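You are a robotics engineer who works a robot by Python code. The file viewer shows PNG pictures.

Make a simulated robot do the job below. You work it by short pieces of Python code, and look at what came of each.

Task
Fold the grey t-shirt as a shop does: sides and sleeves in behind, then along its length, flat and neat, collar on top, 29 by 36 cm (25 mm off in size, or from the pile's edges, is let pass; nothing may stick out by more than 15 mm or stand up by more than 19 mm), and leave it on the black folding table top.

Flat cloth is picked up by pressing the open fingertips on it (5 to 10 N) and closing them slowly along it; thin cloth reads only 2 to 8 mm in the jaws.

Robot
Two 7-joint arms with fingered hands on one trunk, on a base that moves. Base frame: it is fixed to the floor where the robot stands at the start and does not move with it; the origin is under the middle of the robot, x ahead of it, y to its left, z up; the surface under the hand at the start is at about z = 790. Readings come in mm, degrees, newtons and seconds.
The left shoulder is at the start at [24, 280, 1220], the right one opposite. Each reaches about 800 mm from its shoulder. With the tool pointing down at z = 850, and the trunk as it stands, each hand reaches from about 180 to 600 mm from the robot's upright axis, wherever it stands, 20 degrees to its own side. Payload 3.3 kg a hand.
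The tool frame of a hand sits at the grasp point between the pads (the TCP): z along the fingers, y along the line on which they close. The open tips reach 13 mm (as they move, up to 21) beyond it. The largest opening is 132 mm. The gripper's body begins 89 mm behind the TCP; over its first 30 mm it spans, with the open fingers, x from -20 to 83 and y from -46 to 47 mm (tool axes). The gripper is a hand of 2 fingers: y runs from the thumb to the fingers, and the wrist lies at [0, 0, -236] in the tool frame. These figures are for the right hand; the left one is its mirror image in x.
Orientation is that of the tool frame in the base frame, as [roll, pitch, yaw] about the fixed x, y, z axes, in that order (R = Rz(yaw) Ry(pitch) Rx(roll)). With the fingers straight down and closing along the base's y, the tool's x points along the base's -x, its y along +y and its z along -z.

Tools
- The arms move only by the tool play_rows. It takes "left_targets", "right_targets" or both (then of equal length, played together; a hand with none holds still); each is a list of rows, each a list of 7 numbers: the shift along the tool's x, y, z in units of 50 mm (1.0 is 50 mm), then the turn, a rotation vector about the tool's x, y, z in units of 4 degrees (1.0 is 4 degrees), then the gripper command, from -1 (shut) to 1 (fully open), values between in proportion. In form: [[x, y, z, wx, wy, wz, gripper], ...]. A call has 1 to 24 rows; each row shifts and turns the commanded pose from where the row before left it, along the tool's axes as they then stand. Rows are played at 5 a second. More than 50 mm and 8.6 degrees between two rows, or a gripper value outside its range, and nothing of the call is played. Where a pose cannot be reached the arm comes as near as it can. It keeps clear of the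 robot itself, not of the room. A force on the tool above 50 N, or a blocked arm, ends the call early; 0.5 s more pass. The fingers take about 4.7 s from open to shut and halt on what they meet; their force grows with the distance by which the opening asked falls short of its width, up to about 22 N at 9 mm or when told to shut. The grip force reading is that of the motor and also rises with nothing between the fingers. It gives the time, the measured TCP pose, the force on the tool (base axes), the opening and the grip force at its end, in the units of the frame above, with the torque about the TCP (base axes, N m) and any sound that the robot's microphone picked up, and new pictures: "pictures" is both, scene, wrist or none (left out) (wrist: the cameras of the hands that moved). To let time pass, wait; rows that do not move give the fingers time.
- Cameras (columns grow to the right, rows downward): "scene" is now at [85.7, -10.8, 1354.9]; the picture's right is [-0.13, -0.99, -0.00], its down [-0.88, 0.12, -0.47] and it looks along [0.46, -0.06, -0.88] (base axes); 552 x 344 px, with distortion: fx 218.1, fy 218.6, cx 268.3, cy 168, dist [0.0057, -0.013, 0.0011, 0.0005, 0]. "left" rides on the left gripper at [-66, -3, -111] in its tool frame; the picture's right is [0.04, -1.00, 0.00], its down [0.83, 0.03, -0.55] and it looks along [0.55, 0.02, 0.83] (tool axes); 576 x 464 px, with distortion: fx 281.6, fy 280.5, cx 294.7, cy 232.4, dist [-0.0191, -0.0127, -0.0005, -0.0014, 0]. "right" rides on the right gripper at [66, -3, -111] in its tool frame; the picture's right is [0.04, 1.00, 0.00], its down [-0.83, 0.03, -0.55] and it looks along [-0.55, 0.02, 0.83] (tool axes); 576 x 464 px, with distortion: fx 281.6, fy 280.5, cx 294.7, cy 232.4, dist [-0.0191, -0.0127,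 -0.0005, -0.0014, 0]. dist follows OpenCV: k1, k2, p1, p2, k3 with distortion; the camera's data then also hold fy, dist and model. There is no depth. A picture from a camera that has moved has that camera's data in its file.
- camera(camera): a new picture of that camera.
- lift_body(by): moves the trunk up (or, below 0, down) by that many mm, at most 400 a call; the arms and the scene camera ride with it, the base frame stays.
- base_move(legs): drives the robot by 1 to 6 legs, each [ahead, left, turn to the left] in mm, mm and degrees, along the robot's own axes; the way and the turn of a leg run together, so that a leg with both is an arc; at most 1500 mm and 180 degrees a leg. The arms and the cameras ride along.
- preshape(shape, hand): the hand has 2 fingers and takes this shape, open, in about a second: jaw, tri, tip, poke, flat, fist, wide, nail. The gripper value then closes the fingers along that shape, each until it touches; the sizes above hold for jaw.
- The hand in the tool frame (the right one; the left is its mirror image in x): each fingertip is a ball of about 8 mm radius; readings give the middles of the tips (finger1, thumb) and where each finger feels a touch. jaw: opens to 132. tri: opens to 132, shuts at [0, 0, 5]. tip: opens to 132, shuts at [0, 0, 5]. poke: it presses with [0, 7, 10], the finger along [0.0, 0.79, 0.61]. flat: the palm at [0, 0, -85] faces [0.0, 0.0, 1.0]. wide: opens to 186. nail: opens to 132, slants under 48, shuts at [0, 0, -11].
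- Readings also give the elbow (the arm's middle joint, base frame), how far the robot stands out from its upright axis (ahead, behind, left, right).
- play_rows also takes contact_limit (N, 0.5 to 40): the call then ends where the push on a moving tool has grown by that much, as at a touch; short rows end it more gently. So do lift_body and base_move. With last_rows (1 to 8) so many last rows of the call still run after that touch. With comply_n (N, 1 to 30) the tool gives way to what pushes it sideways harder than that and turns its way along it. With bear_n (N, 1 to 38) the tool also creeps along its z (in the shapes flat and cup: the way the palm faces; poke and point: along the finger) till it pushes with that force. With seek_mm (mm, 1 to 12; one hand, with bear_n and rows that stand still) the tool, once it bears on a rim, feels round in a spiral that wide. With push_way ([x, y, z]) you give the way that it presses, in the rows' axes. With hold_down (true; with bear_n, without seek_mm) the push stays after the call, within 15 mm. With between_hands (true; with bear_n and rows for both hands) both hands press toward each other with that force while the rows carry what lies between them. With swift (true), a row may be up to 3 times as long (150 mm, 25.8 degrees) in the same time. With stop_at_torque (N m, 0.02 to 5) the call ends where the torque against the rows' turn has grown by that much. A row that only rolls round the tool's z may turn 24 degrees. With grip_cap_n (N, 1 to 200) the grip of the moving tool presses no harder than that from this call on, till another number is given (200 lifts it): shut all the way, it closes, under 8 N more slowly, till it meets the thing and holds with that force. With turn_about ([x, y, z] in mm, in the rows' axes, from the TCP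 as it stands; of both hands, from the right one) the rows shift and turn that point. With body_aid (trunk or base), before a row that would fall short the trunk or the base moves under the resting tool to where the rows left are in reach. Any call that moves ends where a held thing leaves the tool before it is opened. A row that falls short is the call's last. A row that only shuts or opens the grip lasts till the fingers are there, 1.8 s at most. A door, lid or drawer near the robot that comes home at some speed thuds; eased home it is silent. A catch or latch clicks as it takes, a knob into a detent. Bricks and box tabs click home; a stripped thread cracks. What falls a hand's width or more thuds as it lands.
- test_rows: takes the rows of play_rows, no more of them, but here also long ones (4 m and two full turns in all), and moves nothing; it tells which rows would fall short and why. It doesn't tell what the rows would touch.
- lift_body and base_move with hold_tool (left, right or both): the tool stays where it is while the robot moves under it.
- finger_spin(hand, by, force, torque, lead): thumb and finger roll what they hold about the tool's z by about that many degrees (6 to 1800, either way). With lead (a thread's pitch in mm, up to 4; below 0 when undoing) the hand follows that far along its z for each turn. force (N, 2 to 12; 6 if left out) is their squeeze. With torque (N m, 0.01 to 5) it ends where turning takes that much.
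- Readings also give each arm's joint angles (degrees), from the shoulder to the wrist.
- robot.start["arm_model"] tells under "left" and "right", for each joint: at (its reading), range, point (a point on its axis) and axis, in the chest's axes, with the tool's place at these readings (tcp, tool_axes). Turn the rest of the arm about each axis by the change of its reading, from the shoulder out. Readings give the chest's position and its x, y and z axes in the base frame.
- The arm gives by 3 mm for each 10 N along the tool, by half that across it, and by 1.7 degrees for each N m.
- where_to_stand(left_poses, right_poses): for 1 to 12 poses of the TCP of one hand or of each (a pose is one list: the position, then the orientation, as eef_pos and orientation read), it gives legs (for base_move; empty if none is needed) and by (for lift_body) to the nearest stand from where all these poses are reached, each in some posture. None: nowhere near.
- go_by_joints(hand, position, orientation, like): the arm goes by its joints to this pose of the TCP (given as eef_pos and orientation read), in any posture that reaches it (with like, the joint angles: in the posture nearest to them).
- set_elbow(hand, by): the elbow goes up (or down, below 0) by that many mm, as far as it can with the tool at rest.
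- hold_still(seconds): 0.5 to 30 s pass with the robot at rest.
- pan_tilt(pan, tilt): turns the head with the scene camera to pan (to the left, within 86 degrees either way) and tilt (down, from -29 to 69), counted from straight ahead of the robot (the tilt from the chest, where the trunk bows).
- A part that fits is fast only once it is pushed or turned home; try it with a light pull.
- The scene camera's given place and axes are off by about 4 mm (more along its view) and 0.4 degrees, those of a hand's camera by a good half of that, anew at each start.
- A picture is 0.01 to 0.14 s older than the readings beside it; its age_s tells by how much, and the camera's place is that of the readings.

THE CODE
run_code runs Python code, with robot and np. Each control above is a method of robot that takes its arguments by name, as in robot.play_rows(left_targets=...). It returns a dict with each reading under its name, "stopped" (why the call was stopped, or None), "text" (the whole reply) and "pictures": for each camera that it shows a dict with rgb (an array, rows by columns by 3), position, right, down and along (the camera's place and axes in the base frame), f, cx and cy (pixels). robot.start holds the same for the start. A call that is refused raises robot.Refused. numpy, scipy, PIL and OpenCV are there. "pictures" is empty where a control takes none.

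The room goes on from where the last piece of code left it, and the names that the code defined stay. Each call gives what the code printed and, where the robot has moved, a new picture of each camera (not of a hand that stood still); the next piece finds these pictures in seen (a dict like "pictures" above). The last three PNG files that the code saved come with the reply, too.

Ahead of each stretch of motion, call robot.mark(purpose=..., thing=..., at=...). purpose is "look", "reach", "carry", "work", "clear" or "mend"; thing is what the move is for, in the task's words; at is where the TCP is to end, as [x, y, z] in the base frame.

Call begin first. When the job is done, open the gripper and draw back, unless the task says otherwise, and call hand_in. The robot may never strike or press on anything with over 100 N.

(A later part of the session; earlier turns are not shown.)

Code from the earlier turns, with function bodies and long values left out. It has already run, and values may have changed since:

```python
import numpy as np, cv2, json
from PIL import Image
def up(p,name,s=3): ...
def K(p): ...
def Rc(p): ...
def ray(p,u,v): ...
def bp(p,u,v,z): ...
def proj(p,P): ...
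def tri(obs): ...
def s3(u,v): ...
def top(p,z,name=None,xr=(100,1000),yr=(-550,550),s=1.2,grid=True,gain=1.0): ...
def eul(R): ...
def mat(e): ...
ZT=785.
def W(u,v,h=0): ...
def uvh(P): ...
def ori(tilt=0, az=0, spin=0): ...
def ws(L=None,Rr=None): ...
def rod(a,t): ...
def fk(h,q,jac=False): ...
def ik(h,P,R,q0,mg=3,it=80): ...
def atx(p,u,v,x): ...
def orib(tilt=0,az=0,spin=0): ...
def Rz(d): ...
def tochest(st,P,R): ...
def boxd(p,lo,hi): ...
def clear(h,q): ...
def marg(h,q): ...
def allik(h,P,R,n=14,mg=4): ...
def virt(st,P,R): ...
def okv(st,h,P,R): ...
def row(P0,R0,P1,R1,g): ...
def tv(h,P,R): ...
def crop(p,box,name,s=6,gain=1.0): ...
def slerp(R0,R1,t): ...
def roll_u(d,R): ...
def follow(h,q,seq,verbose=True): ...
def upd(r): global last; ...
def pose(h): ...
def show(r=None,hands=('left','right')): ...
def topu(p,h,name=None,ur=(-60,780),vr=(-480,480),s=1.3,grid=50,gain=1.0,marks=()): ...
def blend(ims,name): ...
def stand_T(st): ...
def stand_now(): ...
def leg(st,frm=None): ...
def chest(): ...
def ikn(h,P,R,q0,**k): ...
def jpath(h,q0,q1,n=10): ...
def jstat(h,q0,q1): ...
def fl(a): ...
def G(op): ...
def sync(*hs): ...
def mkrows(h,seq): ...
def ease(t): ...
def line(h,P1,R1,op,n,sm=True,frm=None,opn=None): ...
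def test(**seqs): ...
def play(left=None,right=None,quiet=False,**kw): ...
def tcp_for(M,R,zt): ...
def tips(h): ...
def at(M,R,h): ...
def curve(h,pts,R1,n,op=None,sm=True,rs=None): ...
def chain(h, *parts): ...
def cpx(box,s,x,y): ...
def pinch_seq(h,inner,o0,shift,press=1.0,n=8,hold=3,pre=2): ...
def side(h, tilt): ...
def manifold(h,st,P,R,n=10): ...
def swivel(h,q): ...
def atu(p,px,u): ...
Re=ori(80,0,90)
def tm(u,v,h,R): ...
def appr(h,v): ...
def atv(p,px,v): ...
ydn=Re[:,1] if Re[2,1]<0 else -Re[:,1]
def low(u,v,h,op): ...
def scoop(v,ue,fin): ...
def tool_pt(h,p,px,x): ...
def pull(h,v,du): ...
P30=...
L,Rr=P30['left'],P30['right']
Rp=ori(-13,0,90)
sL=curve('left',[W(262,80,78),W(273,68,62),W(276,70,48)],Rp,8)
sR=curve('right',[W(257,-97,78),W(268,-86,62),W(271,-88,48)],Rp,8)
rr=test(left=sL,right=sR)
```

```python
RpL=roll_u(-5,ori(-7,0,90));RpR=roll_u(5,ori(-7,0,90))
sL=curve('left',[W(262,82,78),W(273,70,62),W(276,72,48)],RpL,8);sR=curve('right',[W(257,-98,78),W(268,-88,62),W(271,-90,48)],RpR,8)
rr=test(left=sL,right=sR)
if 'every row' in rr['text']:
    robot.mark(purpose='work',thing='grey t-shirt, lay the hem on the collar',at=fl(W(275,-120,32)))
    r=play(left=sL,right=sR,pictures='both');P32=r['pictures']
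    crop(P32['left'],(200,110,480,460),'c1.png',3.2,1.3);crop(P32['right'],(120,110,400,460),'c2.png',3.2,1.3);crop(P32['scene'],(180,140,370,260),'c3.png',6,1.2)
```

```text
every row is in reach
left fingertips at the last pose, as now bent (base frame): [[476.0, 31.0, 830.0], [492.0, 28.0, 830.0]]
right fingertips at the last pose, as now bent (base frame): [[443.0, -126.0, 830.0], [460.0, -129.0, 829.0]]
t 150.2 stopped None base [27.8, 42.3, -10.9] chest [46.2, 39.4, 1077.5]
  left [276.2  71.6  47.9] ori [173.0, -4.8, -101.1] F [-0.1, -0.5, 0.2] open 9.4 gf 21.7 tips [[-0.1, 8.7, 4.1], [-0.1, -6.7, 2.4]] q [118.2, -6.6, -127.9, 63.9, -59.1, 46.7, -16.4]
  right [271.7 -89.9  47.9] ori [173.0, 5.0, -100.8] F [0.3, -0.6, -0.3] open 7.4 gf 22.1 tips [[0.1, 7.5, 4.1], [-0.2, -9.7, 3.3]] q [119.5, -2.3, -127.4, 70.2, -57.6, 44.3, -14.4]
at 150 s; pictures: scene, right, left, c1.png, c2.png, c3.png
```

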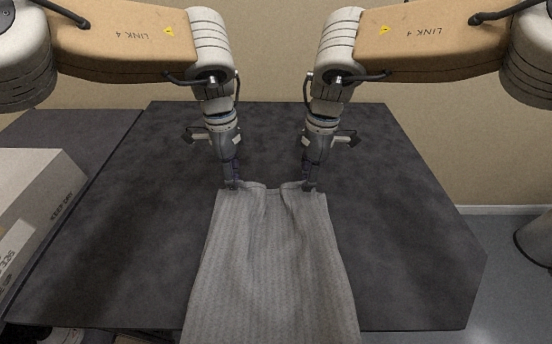

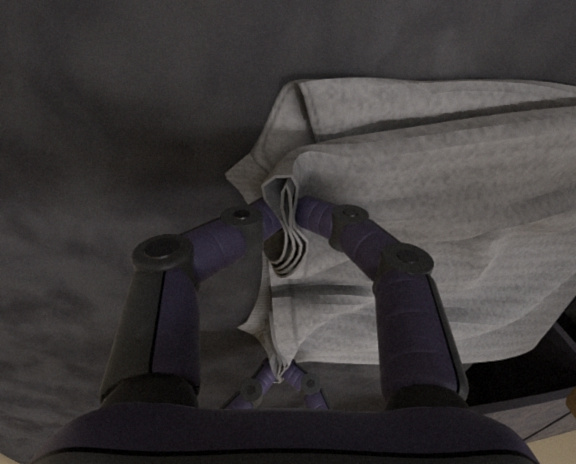

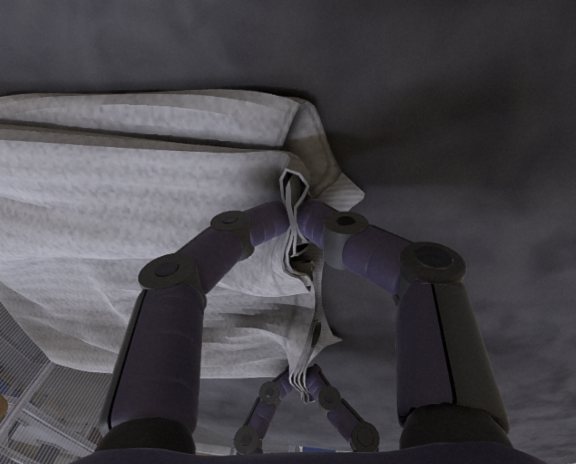

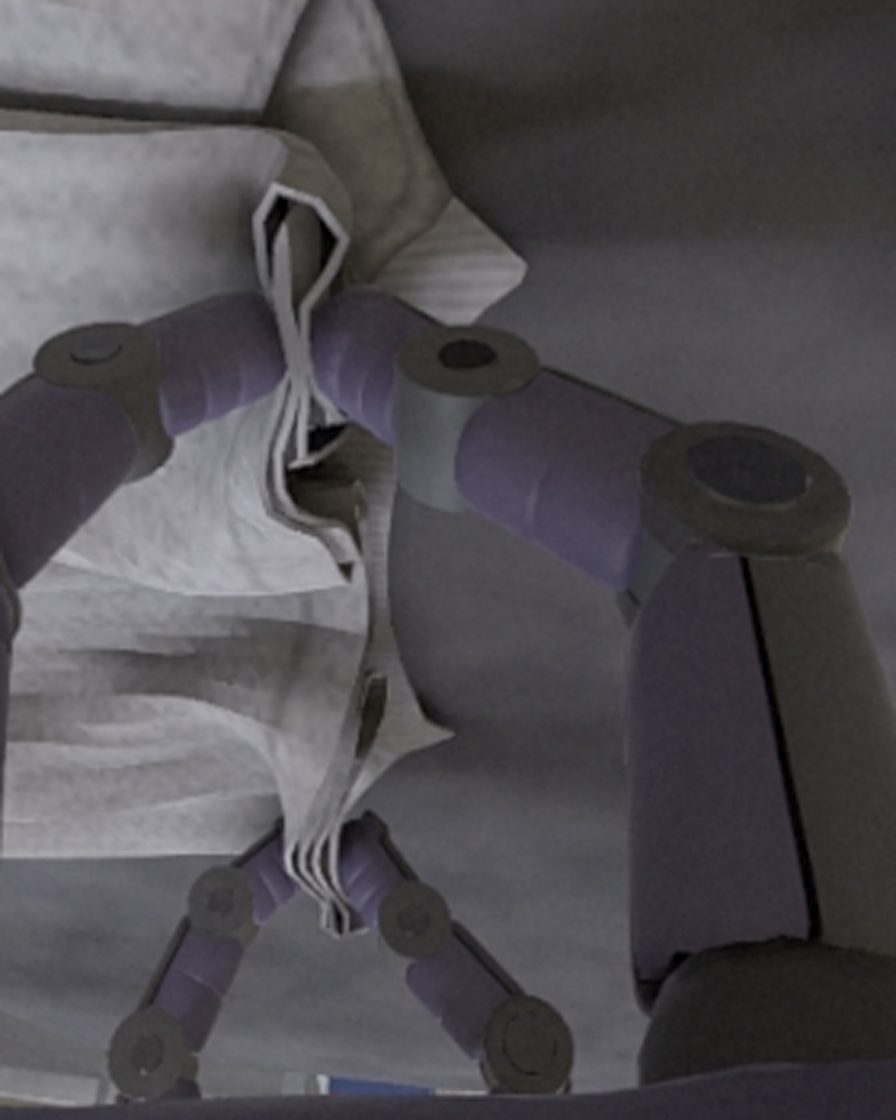

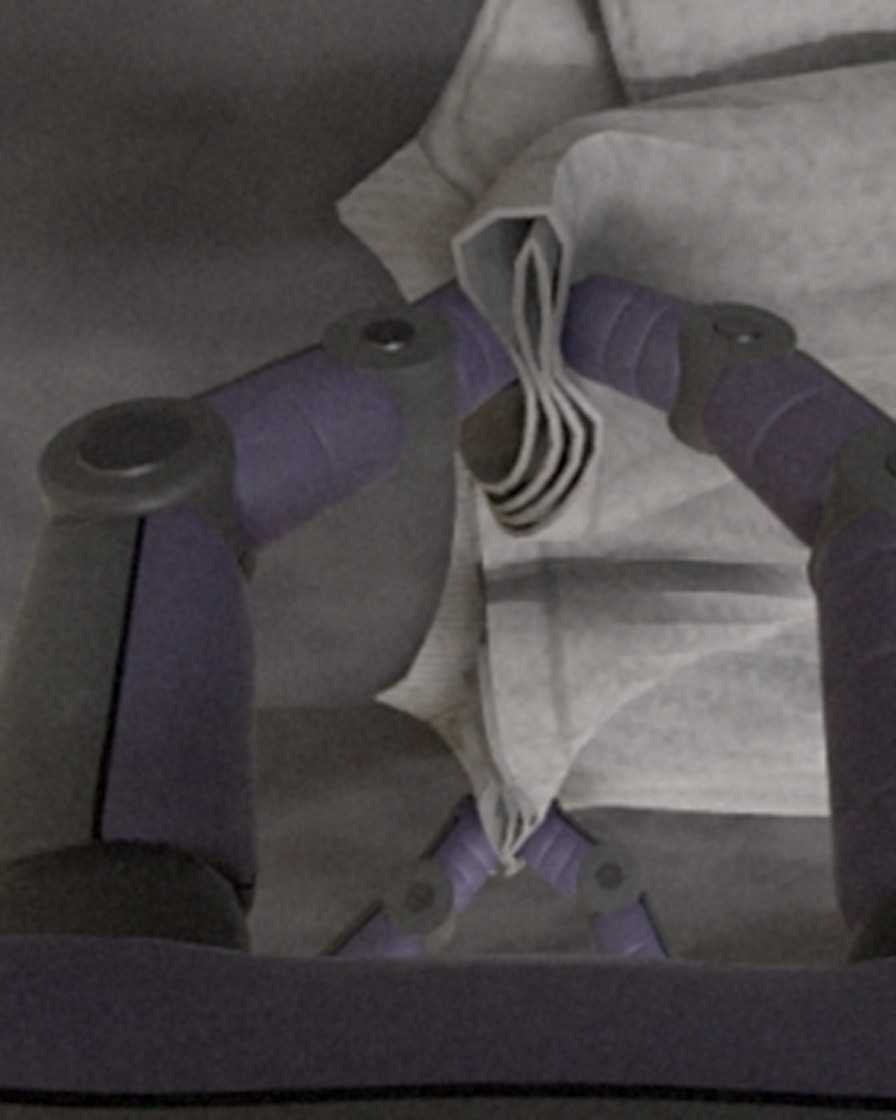

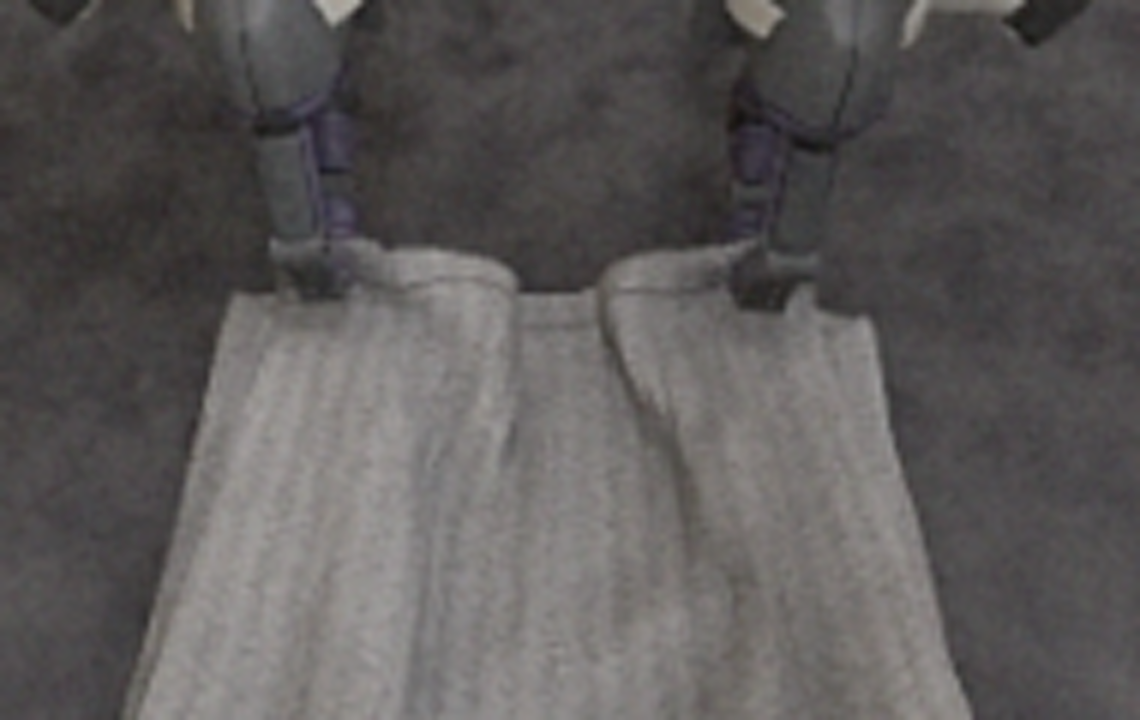

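```python
Rp=ori(-12,0,90)
sL=curve('left',[W(277,78,39),W(279,91,35),W(281,104,34)],Rp,9);sR=curve('right',[W(272,-96,39),W(273,-109,35),W(275,-121,34)],Rp,9)
rr=test(left=sL,right=sR)
if 'every row' in rr['text']:
    r=play(left=sL,right=sR,pictures='both');P33=r['pictures']
    crop(P33['left'],(200,60,480,460),'c1.png',2.8,1.3);crop(P33['right'],(120,60,400,460),'c2.png',2.8,1.3);crop(P33['scene'],(170,140,380,344),'c3.png',5,1.2)
```

```text
every row is in reach
left fingertips at the last pose, as now bent (base frame): [[487.0, 62.0, 817.0], [503.0, 59.0, 816.0]]
right fingertips at the last pose, as now bent (base frame): [[441.0, -157.0, 817.0], [457.0, -160.0, 814.0]]
t 152.8 stopped None base [27.8, 42.3, -10.9] chest [46.3, 39.6, 1077.5]
  left [282.5 103.7  34.2] ori [168.2, -0.1, -100.8] F [-0.1, -1.5, 0.5] open 9.1 gf 21.7 tips [[-0.1, 8.7, 4.1], [-0.1, -6.7, 2.4]] q [115.5, -12.7, -141.0, 53.0, -59.0, 59.5, -22.6]
  right [ 276.5 -120.3   34.2] ori [168.0, 0.2, -100.9] F [0.6, 0.2, -0.2] open 7.4 gf 21.7 tips [[0.1, 7.5, 4.1], [-0.2, -9.7, 3.3]] q [117.1, -8.1, -138.2, 59.8, -58.7, 55.4, -21.2]
at 153 s; pictures: scene, right, left, c1.png, c2.png, c3.png
```

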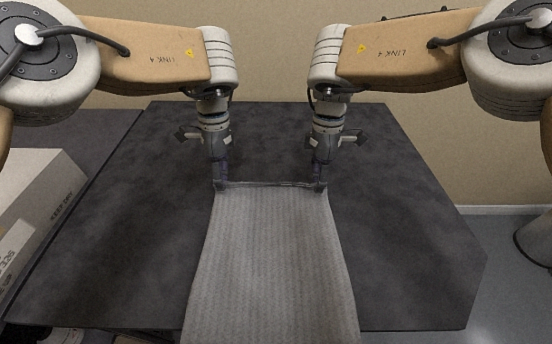

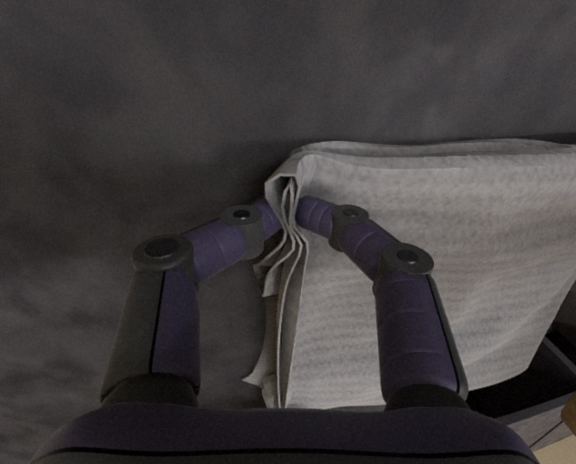

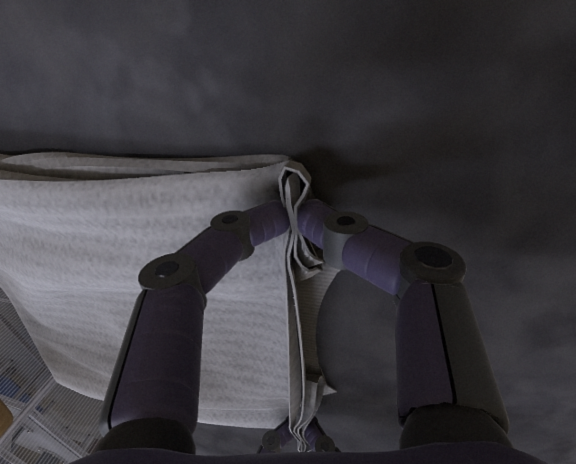

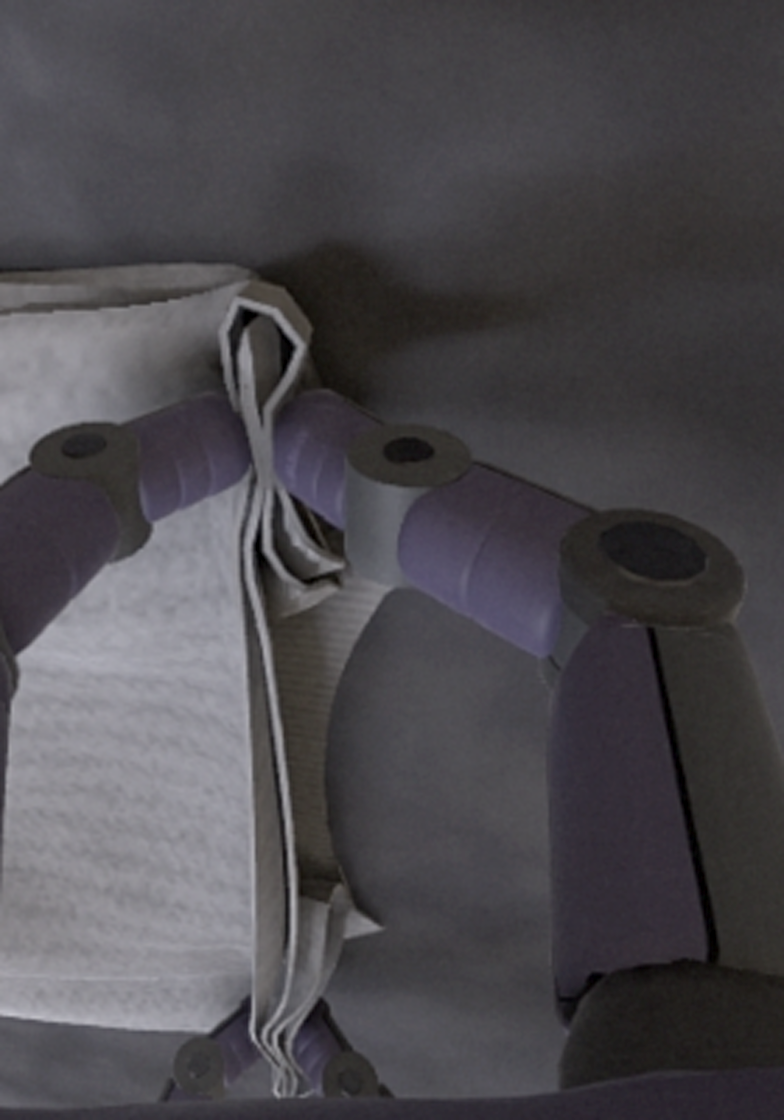

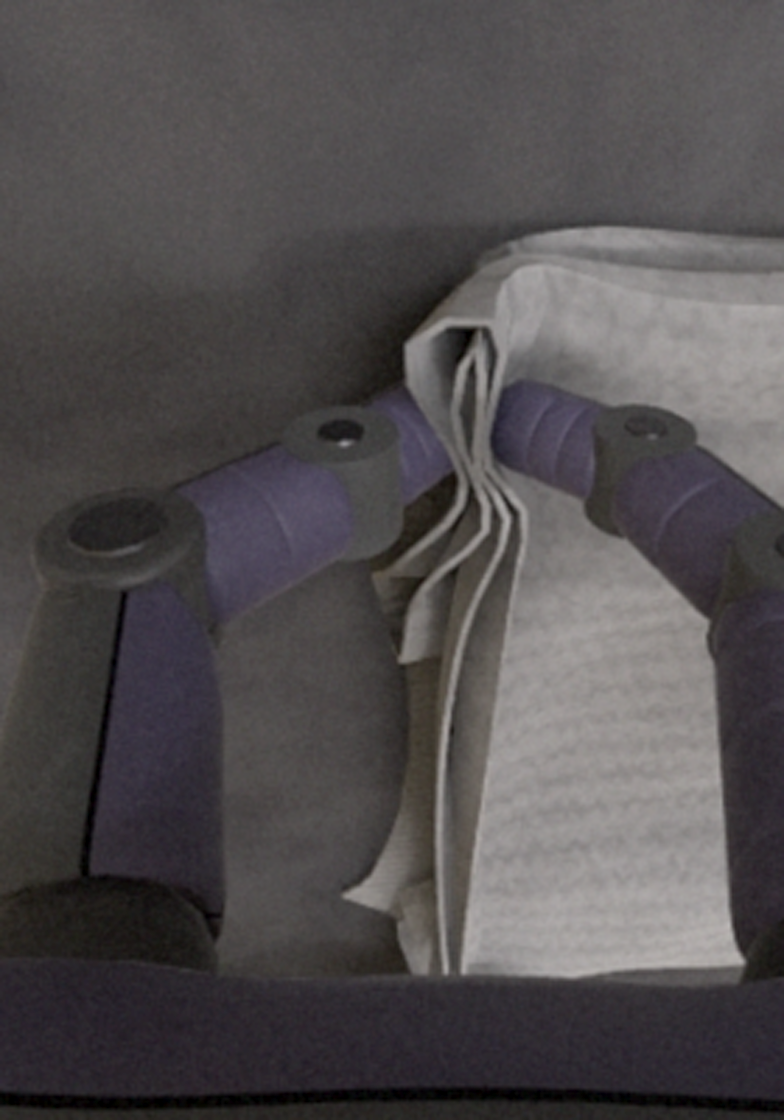

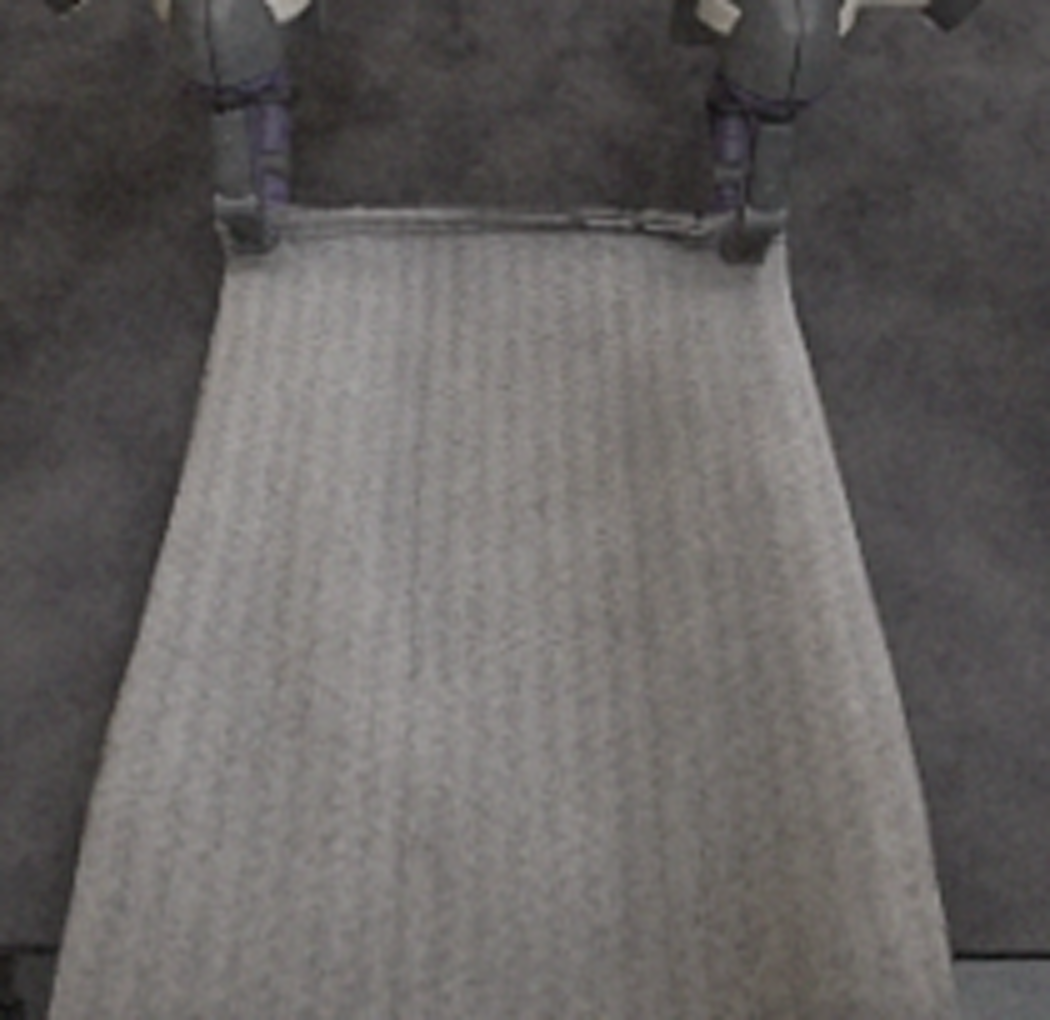

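```python
L,Rr=P33['left'],P33['right']
print('R neck by L cam',uvh(bp(L,*cpx((200,60),2.8,385,928),ZT+10)),'L neck by R cam',uvh(bp(Rr,*cpx((120,60),2.8,342,897),ZT+10)))
print('neckline L cam',uvh(bp(L,*cpx((200,60),2.8,327,760),ZT+9)),'R cam',uvh(bp(Rr,*cpx((120,60),2.8,408,730),ZT+9)))
R1=ori(-5,0,90);R2=ori(3,0,90)
sL=chain('left',(W(295,103,35),R1,30,6),(W(303,103,36),R1,34,2),(W(305,106,60),R1,36,2),(W(270,125,150),R2,40,7,True))
sR=chain('right',(W(289,-120,35),R1,30,6),(W(297,-120,36),R1,34,2),(W(299,-123,60),R1,36,2),(W(270,-135,150),R2,40,7,True))
rr=test(left=sL,right=sR)
```

```text
R neck by L cam [309.6 -89.9  10. ] L neck by R cam [310.2  51.4  10. ]
neckline L cam [290.   -9.3   9. ] R cam [288.8 -20.8   9. ]
every row is in reach
left fingertips at the last pose, as now bent (base frame): [[481.0, 85.0, 930.0], [497.0, 82.0, 933.0]]
right fingertips at the last pose, as now bent (base frame): [[434.0, -170.0, 931.0], [451.0, -173.0, 932.0]]
at 157 s; pictures: scene
```

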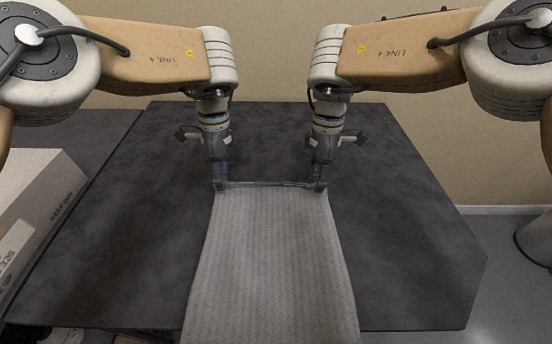

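```python
robot.mark(purpose='clear',thing='grey t-shirt, hem',at=fl(sR[-1][0]))
r=play(left=sL,right=sR,pictures='both');P34=r['pictures']
blend([topu(P34[k],16,None,(-60,380),(-200,200),1.7,20) for k in ('left','right')],'t2.png')
crop(P34['scene'],(170,160,380,344),'c3.png',5.5,1.2)
blend([cv2.resize(P34['left'][60:400,200:480],None,fx=2.6,fy=2.6,interpolation=cv2.INTER_CUBIC),cv2.resize(P34['right'][60:400,110:390],None,fx=2.6,fy=2.6,interpolation=cv2.INTER_CUBIC)],'c1.png')
```

```text
t 160.7 stopped None base [27.9, 42.3, -10.9] chest [45.5, 39.7, 1077.1]
  left [270.5 125.1 149.4] ori [-176.7, 0.0, -101.1] F [0.2, -0.6, 0.1] open 38.9 gf 0.1 tips [[-0.3, 28.0, 4.7], [-0.2, -28.6, 5.6]] q [135.3, 3.6, -122.0, 82.3, -66.3, 41.0, -13.8]
  right [ 270.6 -134.7  149.7] ori [-176.7, 0.0, -100.7] F [0.6, -0.5, -0.1] open 38.9 gf 0.2 tips [[-0.5, 27.3, 4.9], [0.1, -28.4, 5.0]] q [134.8, 5.4, -120.7, 83.1, -68.3, 39.8, -14.7]
Traceback (most recent call last):
  File "code76", line 6, in <module>
    blend([cv2.resize(P34['left'][60:400,200:480],None,fx=2.6,fy=2.6,interpolation=cv2.INTER_CUBIC),cv2.resize(P34['right'][60:400,110:390],None,fx=2.6,fy=2.6,interpolation=cv2.INTER_CUBIC)],'c1.png')
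                      ~~~~~~~~~~~^^^^^^^^^^^^^^^^
KeyError: (slice(60, 400, None), slice(200, 480, None))
at 161 s; pictures: scene, right, left, t2.png, c3.png
```

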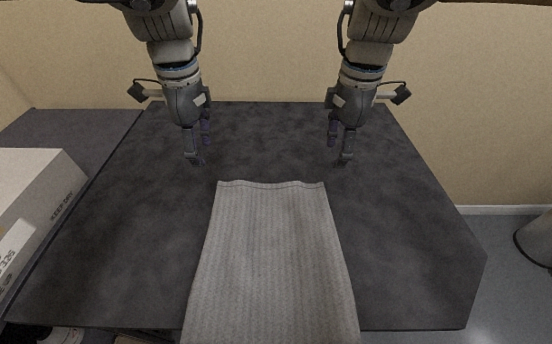

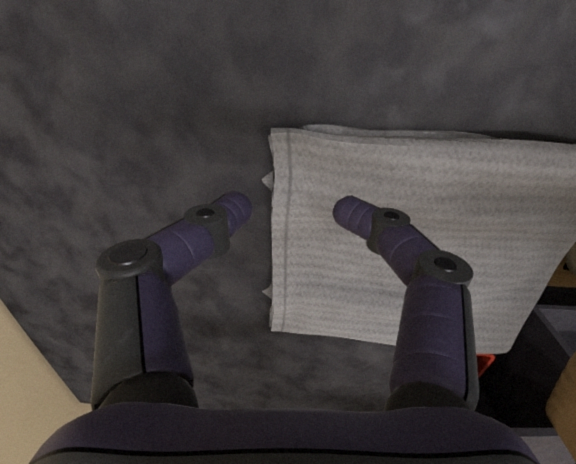

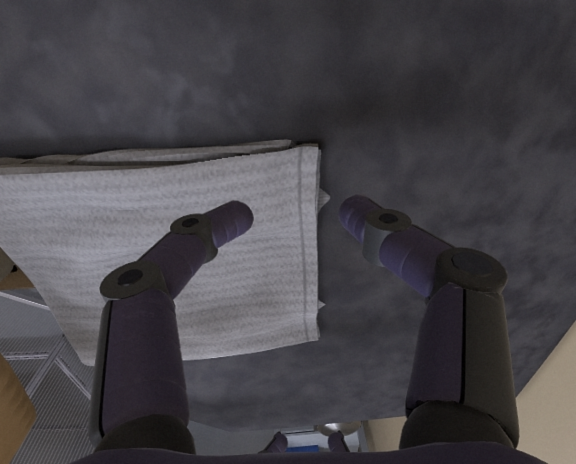

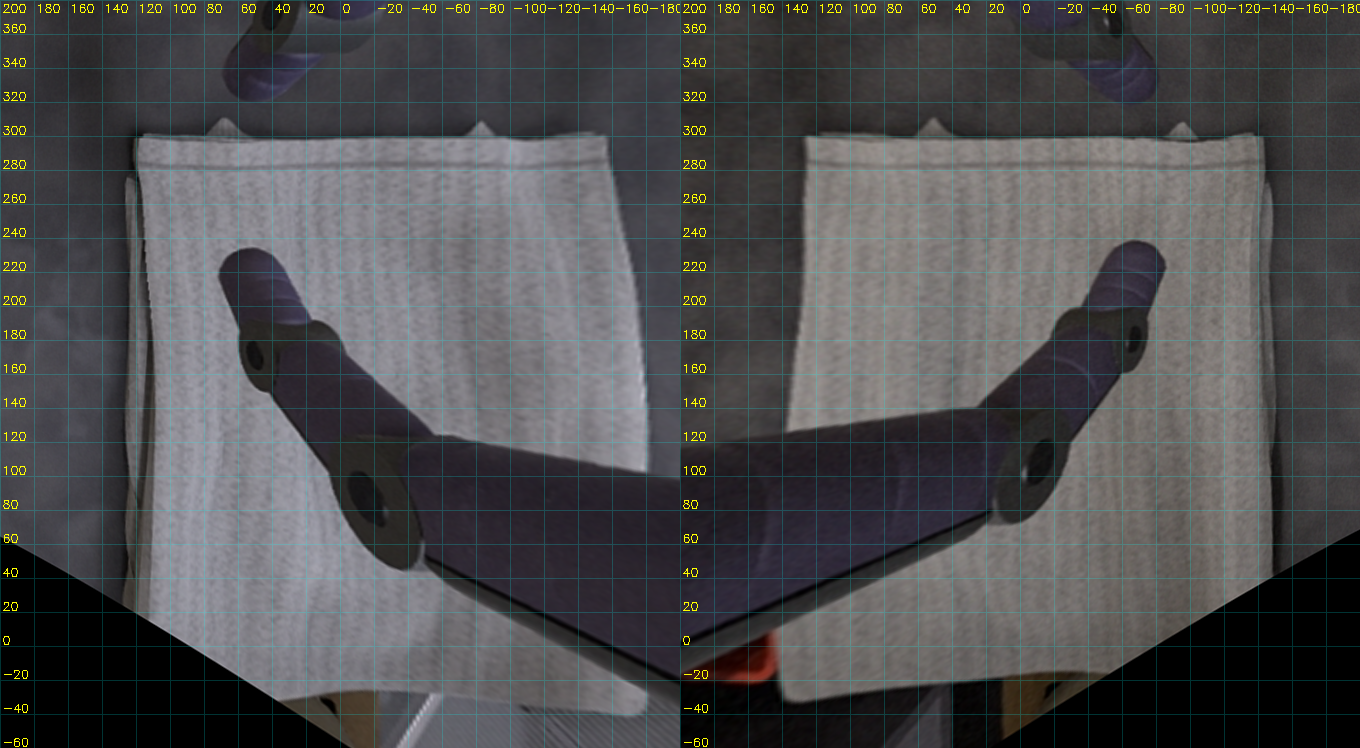

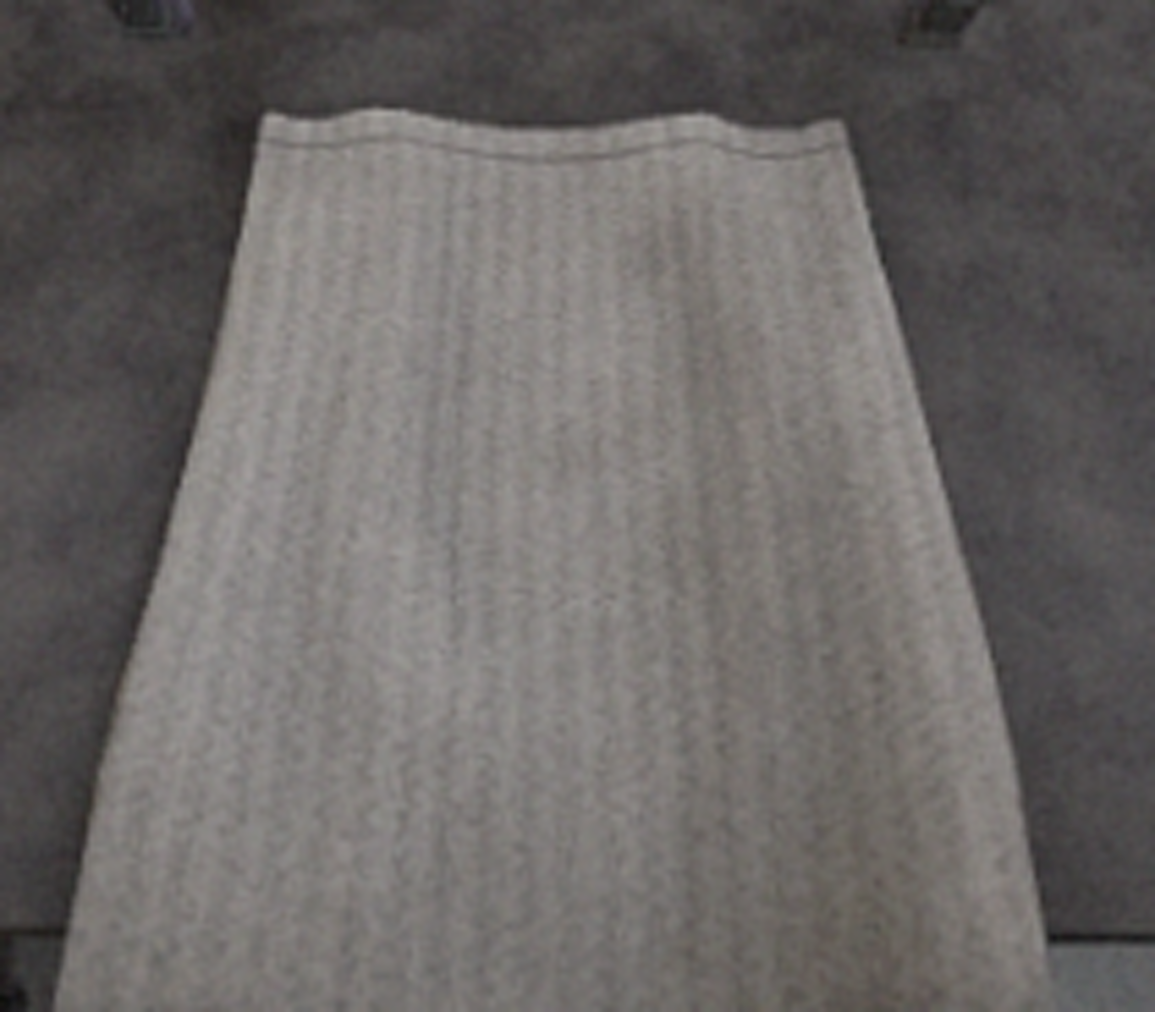

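```python
sE=(-650,-8,0,-140)
robot.mark(purpose='reach',thing='grey t-shirt, cross fold',at=fl(W(-205,-140,150)))
r=upd(robot.base_move(legs=[leg(sE)]));show();print(np.array(stand_now()));sync()
P35={k:robot.camera(camera=k)['pictures'][k] for k in ('scene','left','right')}
crop(P35['left'],(400,70,576,320),'c1.png',4.5,1.0)
crop(P35['right'],(0,60,176,310),'c2.png',4.5,1.0)
crop(P35['scene'],(190,60,350,180),'c3.png',7,1.0)
```

```text
t 163.9 stopped None base [-446.6, 123.4, -10.4] chest [-423.2, 121.4, 1077.2]
  left [-206.2  119.   149.8] ori [-176.8, 0.0, -100.8] F [-0.2, -0.1, 0.5] open 38.9 gf 0.1 tips [[-0.3, 28.0, 4.7], [-0.2, -28.6, 5.6]] q [135.3, 3.5, -122.0, 82.2, -66.4, 41.2, -13.8]
  right [-204.8 -140.5  149.7] ori [-176.8, 0.0, -100.3] F [0.3, -0.4, 0.0] open 38.9 gf 0.0 tips [[-0.5, 27.3, 4.9], [0.1, -28.4, 5.0]] q [134.8, 5.4, -120.7, 83.3, -68.3, 39.8, -14.6]
[-656.   -12.9    0.5 -142.1]
at 164 s; pictures: scene, right, left, c1.png, c2.png, c3.png
```

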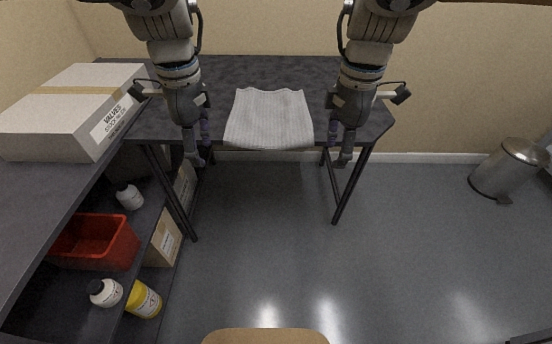

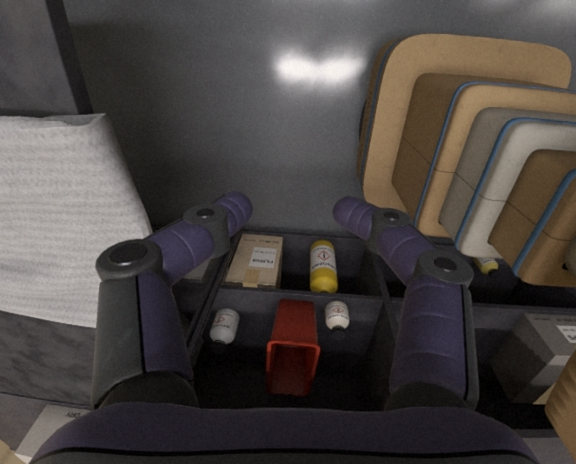

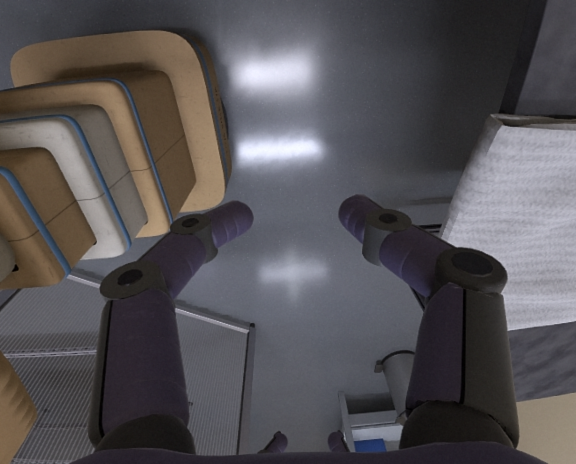

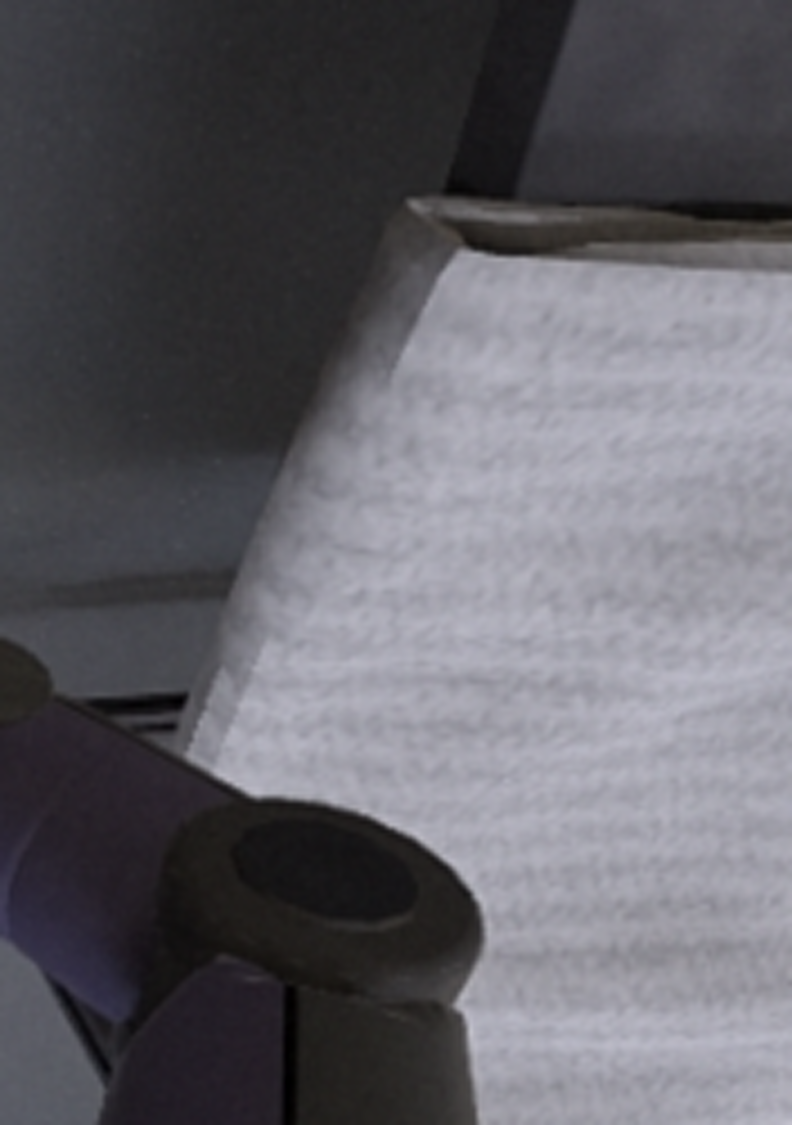

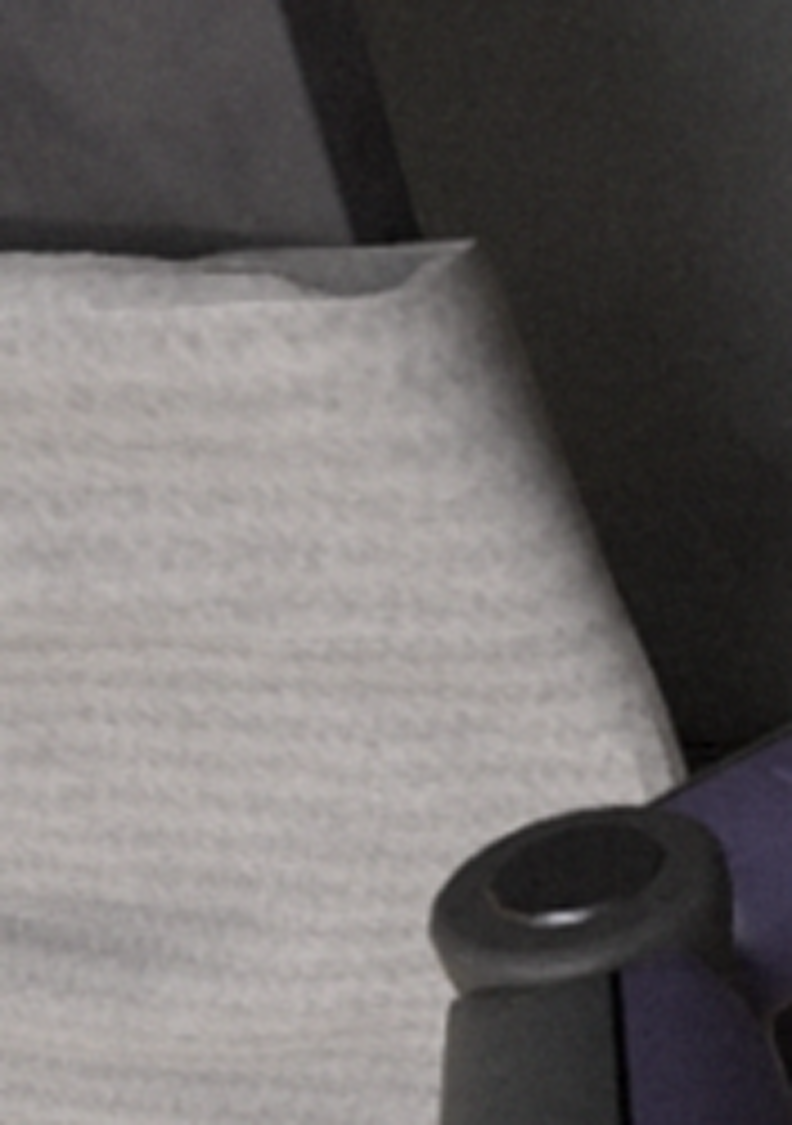

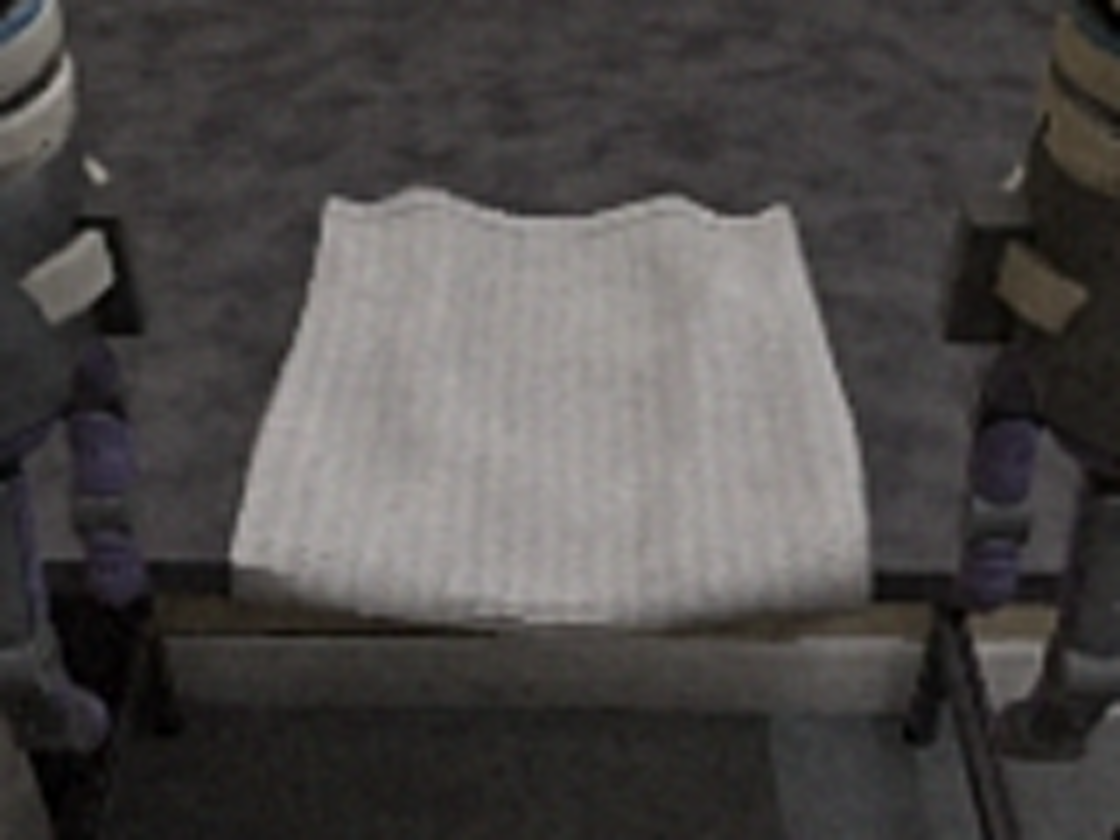

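```python
import inspect
show()
```

```text
t 163.9 stopped None base [-446.6, 123.4, -10.4] chest [-423.2, 121.4, 1077.2]
  left [-206.2  119.   149.8] ori [-176.8, 0.0, -100.8] F [-0.2, -0.1, 0.5] open 38.9 gf 0.1 tips [[-0.3, 28.0, 4.7], [-0.2, -28.6, 5.6]] q [135.3, 3.5, -122.0, 82.2, -66.4, 41.2, -13.8]
  right [-204.8 -140.5  149.7] ori [-176.8, 0.0, -100.3] F [0.3, -0.4, 0.0] open 38.9 gf 0.0 tips [[-0.5, 27.3, 4.9], [0.1, -28.4, 5.0]] q [134.8, 5.4, -120.7, 83.3, -68.3, 39.8, -14.6]
at 164 s; pictures: none, as the robot has not moved
```

```python
P36={}
for c in ['scene','left','right']:
    r=robot.camera(camera=c); P36[c]=r['pictures'][c]
print(stand_now(), ydn, Re)
up(P36['scene'],'a.png') if False else None
Image.fromarray(cv2.resize(P36['scene']['rgb'],None,fx=2,fy=2,interpolation=cv2.INTER_CUBIC)).save('a.png')
Image.fromarray(cv2.resize(P36['left']['rgb'],None,fx=2,fy=2,interpolation=cv2.INTER_CUBIC)).save('b.png')
Image.fromarray(cv2.resize(P36['right']['rgb'],None,fx=2,fy=2,interpolation=cv2.INTER_CUBIC)).save('c.png')
```

```text
(np.float64(-655.9997359785943), np.float64(-12.8789128428799), np.float64(0.5), -142.0999999999999) [-0.2  0.  -1. ] [[-0.2 -0.2  1. ]
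 [-1.   0.  -0.2]
 [-0.  -1.  -0.2]]
at 164 s; pictures: a.png, b.png, c.png
```

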